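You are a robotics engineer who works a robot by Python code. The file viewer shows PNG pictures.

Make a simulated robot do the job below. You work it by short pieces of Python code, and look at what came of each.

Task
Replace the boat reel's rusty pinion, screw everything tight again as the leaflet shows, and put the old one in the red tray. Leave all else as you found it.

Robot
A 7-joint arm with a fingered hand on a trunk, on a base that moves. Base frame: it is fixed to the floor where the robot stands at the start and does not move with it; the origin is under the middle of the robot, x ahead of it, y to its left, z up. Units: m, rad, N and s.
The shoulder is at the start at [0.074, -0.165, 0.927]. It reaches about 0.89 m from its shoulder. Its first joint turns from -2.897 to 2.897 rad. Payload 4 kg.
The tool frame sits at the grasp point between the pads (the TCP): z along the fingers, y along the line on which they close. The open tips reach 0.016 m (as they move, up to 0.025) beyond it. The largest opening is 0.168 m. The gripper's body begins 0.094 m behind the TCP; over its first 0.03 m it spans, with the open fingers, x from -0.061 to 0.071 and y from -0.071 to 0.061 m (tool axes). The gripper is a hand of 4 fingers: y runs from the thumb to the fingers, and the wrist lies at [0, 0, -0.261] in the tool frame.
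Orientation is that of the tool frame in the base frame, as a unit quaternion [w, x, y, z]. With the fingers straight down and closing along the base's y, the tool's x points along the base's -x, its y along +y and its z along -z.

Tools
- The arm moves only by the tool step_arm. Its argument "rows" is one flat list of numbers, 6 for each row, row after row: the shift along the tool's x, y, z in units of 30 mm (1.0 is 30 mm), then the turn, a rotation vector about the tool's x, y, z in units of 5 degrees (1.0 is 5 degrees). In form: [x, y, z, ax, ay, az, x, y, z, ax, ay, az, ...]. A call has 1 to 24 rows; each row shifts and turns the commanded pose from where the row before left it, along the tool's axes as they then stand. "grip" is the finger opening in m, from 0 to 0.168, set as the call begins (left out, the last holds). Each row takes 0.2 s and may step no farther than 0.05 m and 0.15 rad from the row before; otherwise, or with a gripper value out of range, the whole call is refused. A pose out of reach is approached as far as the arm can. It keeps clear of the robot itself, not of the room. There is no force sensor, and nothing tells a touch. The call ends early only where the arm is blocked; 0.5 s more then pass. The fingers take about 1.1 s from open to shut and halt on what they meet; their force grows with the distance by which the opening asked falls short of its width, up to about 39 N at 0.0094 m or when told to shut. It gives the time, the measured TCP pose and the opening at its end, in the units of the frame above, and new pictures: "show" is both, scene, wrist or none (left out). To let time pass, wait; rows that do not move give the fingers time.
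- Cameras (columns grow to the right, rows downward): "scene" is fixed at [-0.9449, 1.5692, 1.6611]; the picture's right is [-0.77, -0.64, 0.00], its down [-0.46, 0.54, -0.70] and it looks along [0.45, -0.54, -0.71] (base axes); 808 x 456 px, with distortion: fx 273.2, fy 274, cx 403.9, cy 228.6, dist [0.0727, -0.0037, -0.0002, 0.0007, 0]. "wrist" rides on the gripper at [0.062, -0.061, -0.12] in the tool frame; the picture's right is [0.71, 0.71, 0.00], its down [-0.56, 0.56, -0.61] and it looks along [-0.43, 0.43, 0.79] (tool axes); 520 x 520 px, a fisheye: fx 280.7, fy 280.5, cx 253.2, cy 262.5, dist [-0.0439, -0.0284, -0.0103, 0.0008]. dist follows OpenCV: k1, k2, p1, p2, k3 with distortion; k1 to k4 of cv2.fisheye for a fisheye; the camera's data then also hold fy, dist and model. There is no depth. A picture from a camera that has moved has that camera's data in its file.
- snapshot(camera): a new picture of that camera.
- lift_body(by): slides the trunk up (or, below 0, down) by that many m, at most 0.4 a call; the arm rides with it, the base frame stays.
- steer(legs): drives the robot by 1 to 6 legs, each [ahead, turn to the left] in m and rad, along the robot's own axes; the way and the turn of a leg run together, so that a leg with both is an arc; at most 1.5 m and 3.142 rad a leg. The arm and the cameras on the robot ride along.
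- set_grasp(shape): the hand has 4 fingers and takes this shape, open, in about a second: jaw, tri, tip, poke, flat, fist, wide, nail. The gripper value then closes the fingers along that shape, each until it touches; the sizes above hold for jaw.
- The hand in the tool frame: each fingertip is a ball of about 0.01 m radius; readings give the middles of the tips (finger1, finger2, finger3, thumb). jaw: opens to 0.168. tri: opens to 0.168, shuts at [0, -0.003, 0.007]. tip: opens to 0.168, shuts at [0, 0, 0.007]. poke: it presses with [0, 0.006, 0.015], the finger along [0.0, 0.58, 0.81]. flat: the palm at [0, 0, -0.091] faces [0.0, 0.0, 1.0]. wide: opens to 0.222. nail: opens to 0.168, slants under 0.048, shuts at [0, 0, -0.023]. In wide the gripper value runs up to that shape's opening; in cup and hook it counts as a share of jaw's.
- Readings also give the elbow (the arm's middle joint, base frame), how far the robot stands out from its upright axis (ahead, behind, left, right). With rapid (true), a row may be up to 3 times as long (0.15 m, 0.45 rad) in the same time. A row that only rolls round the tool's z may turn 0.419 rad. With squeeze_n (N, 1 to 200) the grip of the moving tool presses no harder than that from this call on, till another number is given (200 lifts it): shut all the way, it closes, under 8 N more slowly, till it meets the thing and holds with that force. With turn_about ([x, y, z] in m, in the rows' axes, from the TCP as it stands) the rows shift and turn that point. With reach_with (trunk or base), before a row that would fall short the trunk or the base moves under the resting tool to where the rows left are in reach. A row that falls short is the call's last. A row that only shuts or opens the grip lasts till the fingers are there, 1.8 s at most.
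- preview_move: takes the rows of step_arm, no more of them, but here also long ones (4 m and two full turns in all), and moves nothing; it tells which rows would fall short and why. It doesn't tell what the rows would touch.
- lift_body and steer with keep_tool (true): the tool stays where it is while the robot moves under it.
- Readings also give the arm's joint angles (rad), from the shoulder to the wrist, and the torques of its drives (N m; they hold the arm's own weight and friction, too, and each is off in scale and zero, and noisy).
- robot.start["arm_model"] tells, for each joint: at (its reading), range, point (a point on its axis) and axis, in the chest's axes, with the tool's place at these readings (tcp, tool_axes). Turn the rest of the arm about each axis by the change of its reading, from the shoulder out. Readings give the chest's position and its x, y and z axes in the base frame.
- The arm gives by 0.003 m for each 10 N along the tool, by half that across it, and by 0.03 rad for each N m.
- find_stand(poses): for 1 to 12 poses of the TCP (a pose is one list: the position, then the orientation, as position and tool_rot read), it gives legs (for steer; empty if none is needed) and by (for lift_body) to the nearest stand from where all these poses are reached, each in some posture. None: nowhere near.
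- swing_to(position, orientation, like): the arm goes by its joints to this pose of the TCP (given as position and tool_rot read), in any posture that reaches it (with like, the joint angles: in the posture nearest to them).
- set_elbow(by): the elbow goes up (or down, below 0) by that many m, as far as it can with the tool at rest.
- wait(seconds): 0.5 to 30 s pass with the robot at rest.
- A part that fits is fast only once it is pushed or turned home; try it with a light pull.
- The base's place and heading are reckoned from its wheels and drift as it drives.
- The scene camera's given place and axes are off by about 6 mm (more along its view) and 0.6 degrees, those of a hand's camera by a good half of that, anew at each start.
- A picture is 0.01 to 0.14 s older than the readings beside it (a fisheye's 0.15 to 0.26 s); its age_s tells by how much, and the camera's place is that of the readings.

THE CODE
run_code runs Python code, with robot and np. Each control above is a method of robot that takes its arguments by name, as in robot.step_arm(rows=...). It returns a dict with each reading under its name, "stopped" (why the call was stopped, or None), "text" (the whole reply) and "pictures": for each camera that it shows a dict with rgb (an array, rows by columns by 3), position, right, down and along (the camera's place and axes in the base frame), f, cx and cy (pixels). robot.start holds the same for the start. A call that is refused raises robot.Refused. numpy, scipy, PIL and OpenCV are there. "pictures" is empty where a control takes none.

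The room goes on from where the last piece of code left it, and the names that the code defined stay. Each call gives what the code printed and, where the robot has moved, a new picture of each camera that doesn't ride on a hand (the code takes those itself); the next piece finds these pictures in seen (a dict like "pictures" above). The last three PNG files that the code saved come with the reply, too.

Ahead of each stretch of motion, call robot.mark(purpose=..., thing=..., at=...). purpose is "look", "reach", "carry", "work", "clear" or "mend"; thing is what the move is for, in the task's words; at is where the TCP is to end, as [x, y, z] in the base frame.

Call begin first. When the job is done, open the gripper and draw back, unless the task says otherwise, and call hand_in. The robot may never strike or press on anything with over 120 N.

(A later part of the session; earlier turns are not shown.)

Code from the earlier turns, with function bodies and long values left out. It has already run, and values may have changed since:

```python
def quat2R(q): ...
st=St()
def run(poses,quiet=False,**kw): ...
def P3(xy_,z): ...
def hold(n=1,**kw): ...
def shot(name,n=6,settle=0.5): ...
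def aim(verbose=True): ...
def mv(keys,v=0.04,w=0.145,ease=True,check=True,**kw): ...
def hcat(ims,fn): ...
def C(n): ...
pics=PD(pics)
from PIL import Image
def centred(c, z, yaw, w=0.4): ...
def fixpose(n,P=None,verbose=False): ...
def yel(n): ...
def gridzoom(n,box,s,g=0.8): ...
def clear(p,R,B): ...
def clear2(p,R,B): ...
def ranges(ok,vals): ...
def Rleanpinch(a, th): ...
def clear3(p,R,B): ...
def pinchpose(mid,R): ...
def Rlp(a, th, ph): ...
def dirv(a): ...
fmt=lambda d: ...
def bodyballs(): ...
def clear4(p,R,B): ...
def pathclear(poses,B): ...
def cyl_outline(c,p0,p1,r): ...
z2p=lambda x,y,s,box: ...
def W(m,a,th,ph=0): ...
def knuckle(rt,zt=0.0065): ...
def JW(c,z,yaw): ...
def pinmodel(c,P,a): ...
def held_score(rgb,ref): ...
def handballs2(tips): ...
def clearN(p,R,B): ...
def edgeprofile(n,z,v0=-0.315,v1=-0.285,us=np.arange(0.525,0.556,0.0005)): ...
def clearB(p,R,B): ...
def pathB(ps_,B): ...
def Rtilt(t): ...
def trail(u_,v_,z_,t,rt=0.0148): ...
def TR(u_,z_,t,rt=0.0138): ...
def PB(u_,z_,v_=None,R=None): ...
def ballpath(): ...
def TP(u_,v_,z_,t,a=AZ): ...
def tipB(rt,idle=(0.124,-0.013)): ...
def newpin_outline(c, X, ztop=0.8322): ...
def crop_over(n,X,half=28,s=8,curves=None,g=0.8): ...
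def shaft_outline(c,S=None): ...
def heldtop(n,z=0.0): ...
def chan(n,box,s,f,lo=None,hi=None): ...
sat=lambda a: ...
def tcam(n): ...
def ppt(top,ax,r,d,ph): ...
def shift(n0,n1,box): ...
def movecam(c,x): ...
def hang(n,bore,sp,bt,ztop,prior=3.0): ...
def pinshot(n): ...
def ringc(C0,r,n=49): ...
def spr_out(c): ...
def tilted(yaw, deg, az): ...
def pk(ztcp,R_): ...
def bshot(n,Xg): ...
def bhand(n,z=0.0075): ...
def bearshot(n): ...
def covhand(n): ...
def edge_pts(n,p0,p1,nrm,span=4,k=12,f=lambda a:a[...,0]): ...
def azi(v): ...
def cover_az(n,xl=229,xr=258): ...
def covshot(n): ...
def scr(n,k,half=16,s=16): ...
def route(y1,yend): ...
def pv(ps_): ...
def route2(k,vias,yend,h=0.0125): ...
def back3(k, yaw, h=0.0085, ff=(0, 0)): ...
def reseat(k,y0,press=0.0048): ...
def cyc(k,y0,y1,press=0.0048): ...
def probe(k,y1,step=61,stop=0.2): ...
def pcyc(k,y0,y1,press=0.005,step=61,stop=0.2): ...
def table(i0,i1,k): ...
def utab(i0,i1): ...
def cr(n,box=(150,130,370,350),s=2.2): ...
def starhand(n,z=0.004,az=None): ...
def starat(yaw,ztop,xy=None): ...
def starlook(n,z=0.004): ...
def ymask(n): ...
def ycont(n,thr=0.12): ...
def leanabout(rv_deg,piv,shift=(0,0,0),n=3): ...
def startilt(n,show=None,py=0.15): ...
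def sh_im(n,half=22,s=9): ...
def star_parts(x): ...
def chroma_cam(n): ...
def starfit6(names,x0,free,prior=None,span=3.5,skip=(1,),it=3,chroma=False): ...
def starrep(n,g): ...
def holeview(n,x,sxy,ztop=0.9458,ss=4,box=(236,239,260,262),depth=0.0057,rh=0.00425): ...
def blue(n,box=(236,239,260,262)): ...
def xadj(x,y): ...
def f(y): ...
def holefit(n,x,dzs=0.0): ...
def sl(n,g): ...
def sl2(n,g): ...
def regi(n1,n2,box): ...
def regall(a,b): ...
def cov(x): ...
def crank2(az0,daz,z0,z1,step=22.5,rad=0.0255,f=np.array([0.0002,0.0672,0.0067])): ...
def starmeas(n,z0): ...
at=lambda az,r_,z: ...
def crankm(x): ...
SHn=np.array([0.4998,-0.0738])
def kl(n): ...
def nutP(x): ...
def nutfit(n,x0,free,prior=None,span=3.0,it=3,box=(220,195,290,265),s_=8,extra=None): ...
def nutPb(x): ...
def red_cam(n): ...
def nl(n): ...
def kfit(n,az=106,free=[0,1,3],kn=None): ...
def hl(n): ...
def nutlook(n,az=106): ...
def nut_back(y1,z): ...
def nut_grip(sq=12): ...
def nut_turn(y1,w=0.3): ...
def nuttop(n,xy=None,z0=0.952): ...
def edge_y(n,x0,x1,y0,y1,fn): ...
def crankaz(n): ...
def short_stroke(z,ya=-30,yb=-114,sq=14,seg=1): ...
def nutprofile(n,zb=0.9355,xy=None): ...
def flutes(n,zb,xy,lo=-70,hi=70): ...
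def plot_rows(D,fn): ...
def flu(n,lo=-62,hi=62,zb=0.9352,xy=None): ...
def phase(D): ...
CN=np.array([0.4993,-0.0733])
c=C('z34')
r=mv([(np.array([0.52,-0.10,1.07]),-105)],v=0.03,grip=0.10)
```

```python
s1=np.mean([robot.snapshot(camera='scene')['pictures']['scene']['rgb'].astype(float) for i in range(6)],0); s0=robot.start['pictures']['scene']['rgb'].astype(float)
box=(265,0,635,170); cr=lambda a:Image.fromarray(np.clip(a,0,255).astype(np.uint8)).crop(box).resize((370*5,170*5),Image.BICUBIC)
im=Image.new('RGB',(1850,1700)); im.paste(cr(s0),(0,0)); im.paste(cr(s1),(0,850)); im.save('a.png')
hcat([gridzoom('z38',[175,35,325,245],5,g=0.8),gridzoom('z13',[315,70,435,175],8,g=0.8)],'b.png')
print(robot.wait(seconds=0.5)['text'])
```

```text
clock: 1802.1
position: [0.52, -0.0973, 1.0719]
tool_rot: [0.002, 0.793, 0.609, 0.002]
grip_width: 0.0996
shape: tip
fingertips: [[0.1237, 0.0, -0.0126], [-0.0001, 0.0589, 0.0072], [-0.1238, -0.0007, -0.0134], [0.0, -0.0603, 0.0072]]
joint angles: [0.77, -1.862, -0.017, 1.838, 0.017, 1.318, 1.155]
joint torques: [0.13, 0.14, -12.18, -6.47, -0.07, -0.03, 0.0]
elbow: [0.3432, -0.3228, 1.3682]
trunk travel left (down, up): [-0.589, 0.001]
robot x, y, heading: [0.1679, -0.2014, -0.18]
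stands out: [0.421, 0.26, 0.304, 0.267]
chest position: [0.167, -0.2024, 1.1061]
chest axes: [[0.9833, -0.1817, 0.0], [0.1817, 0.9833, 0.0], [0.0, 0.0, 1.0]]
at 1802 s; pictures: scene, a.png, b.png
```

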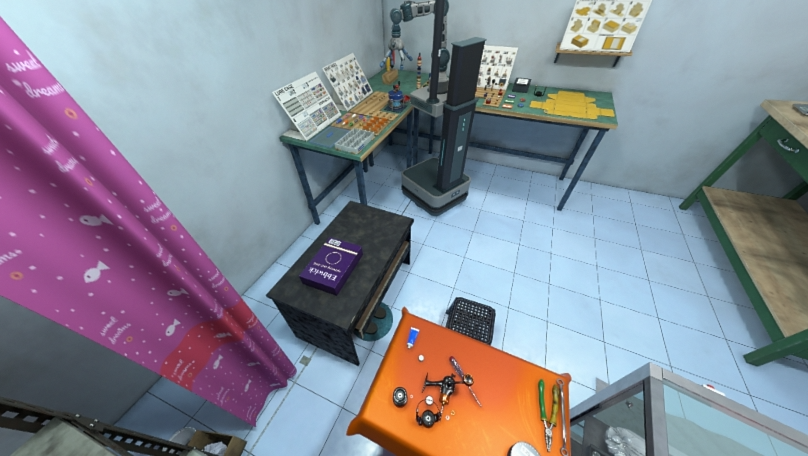

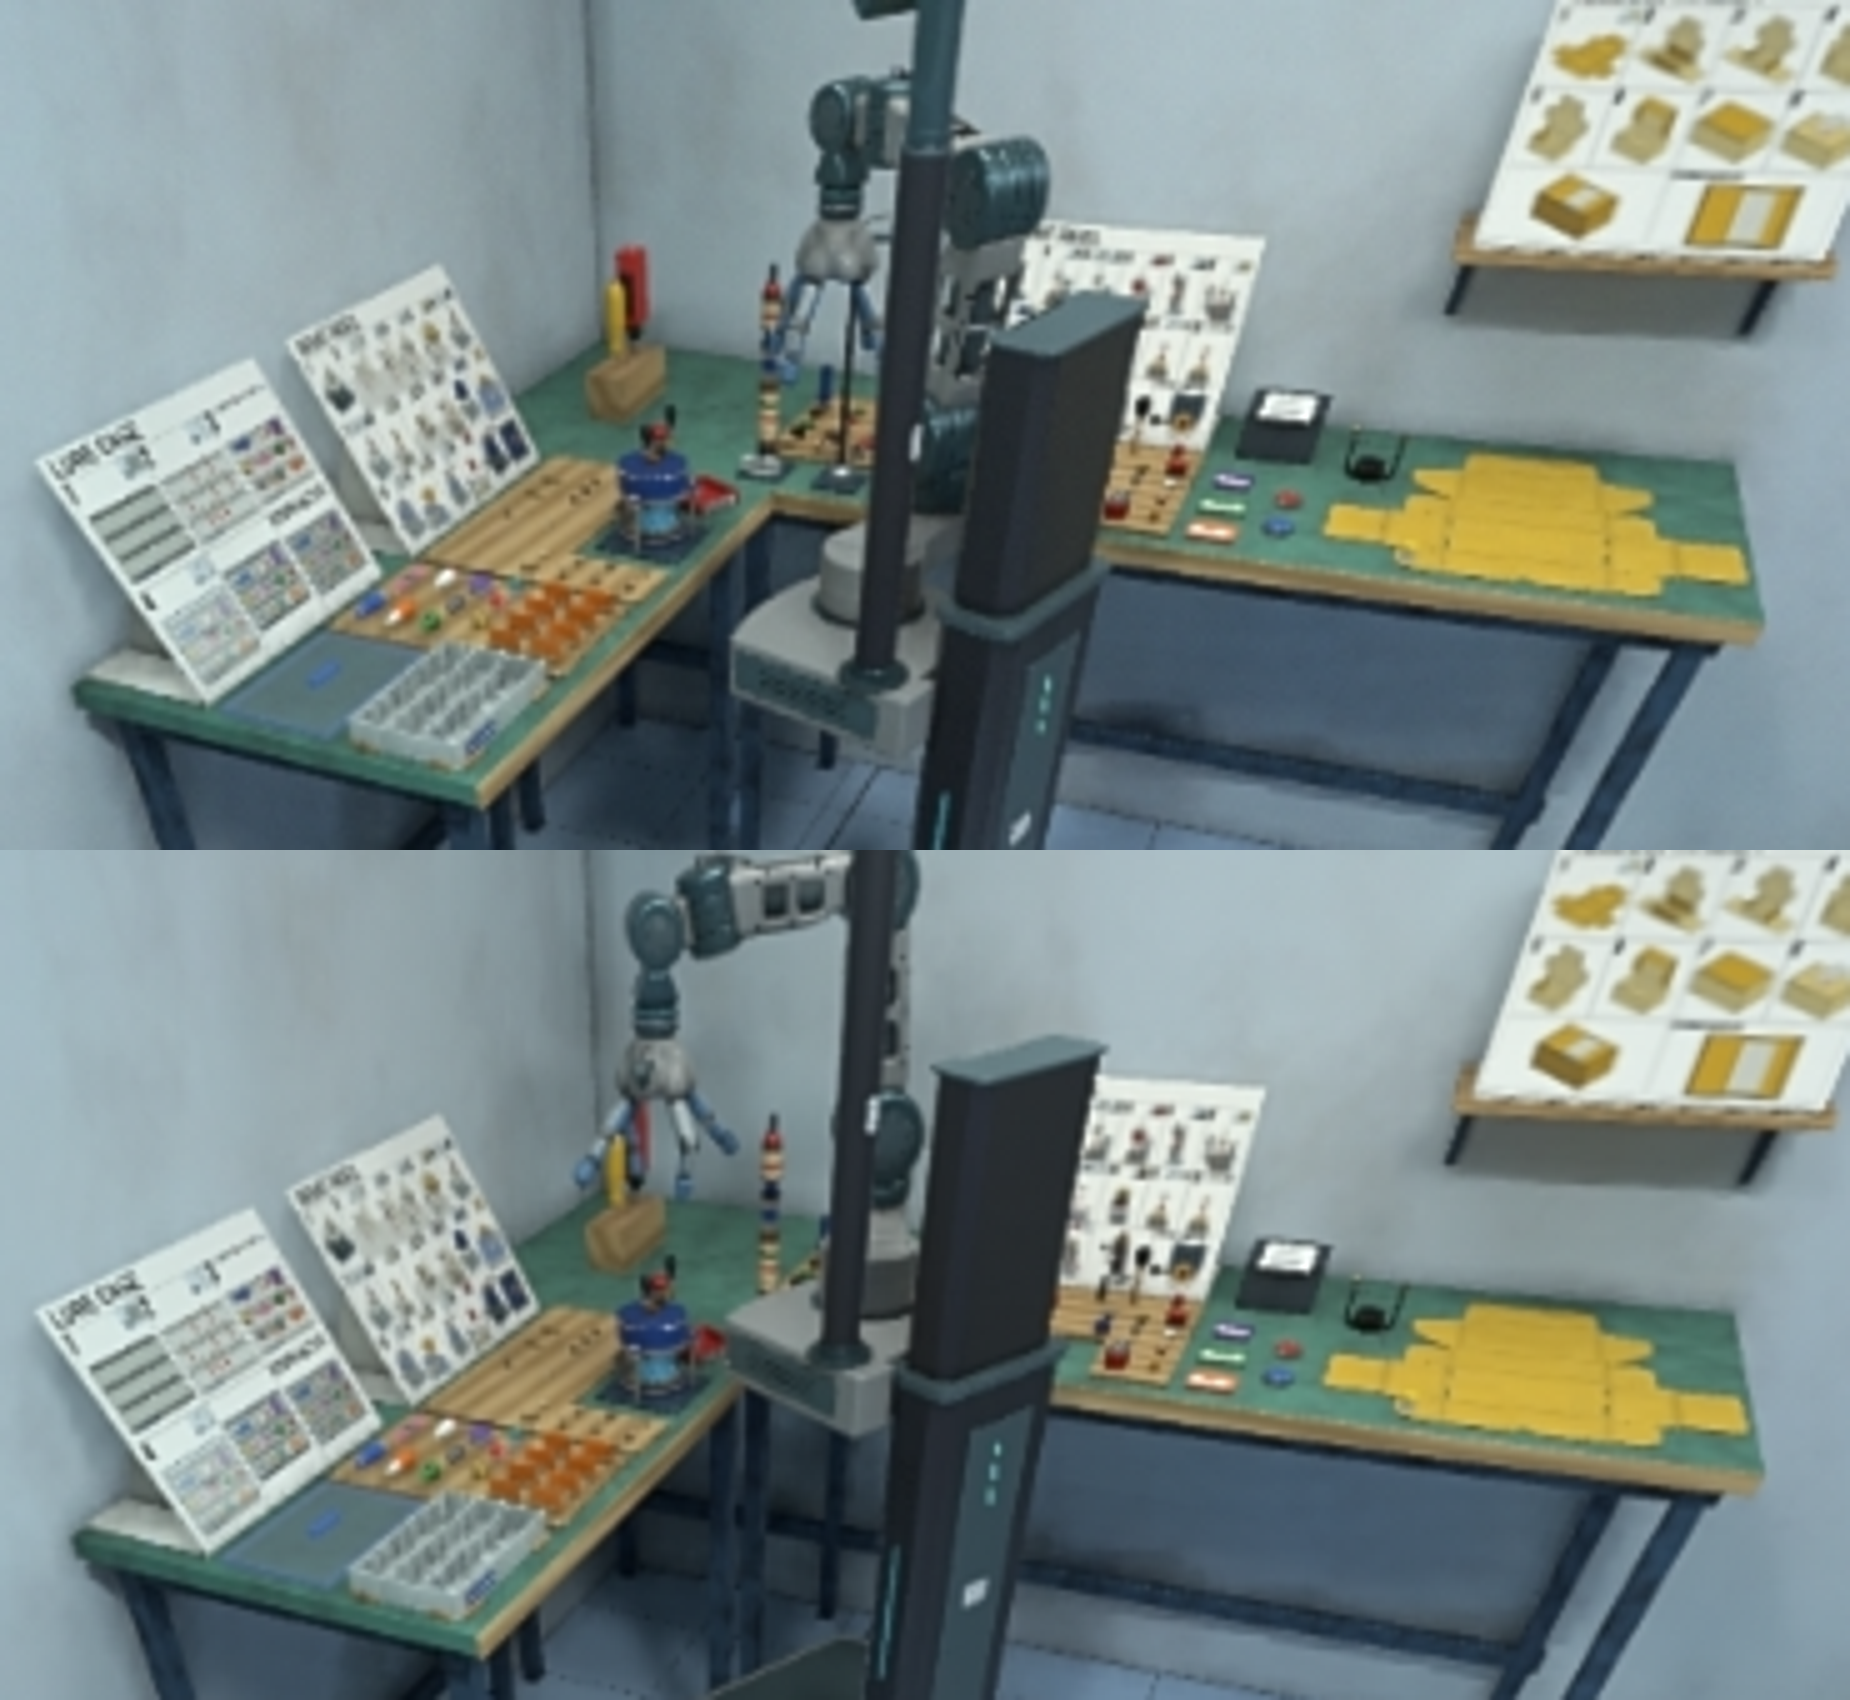

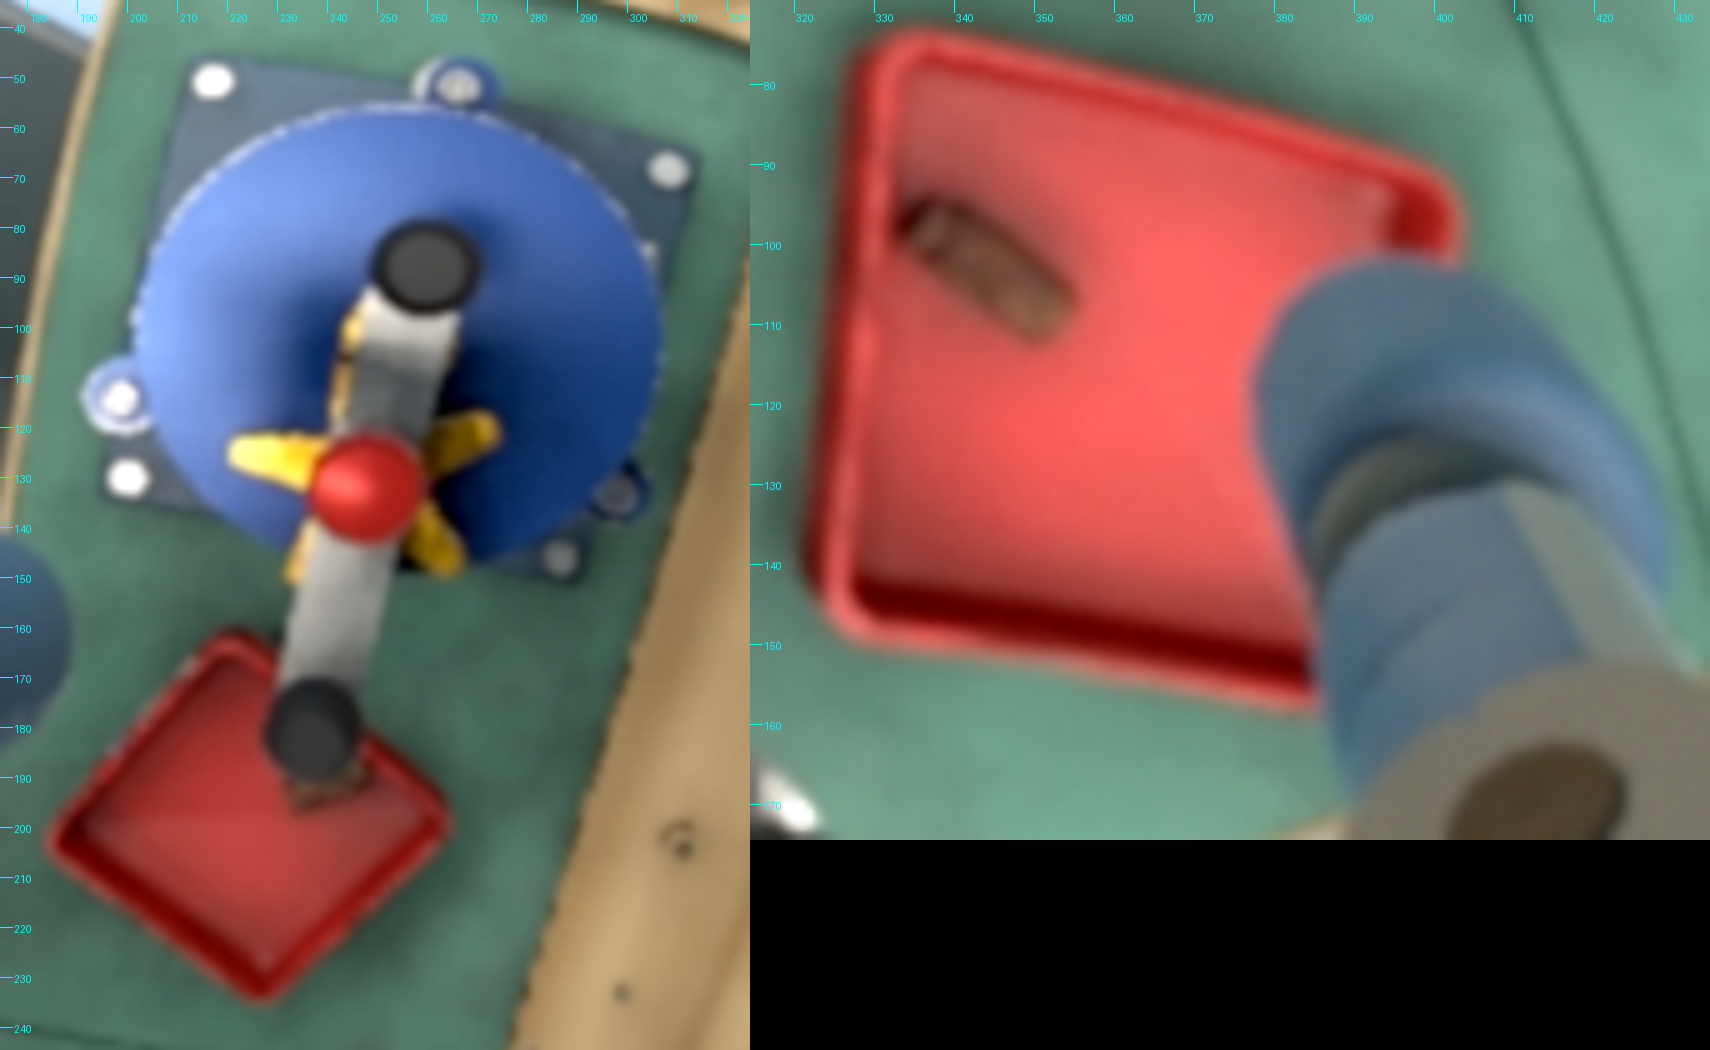

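Request:
hand_in()

```text
Handed in.
```

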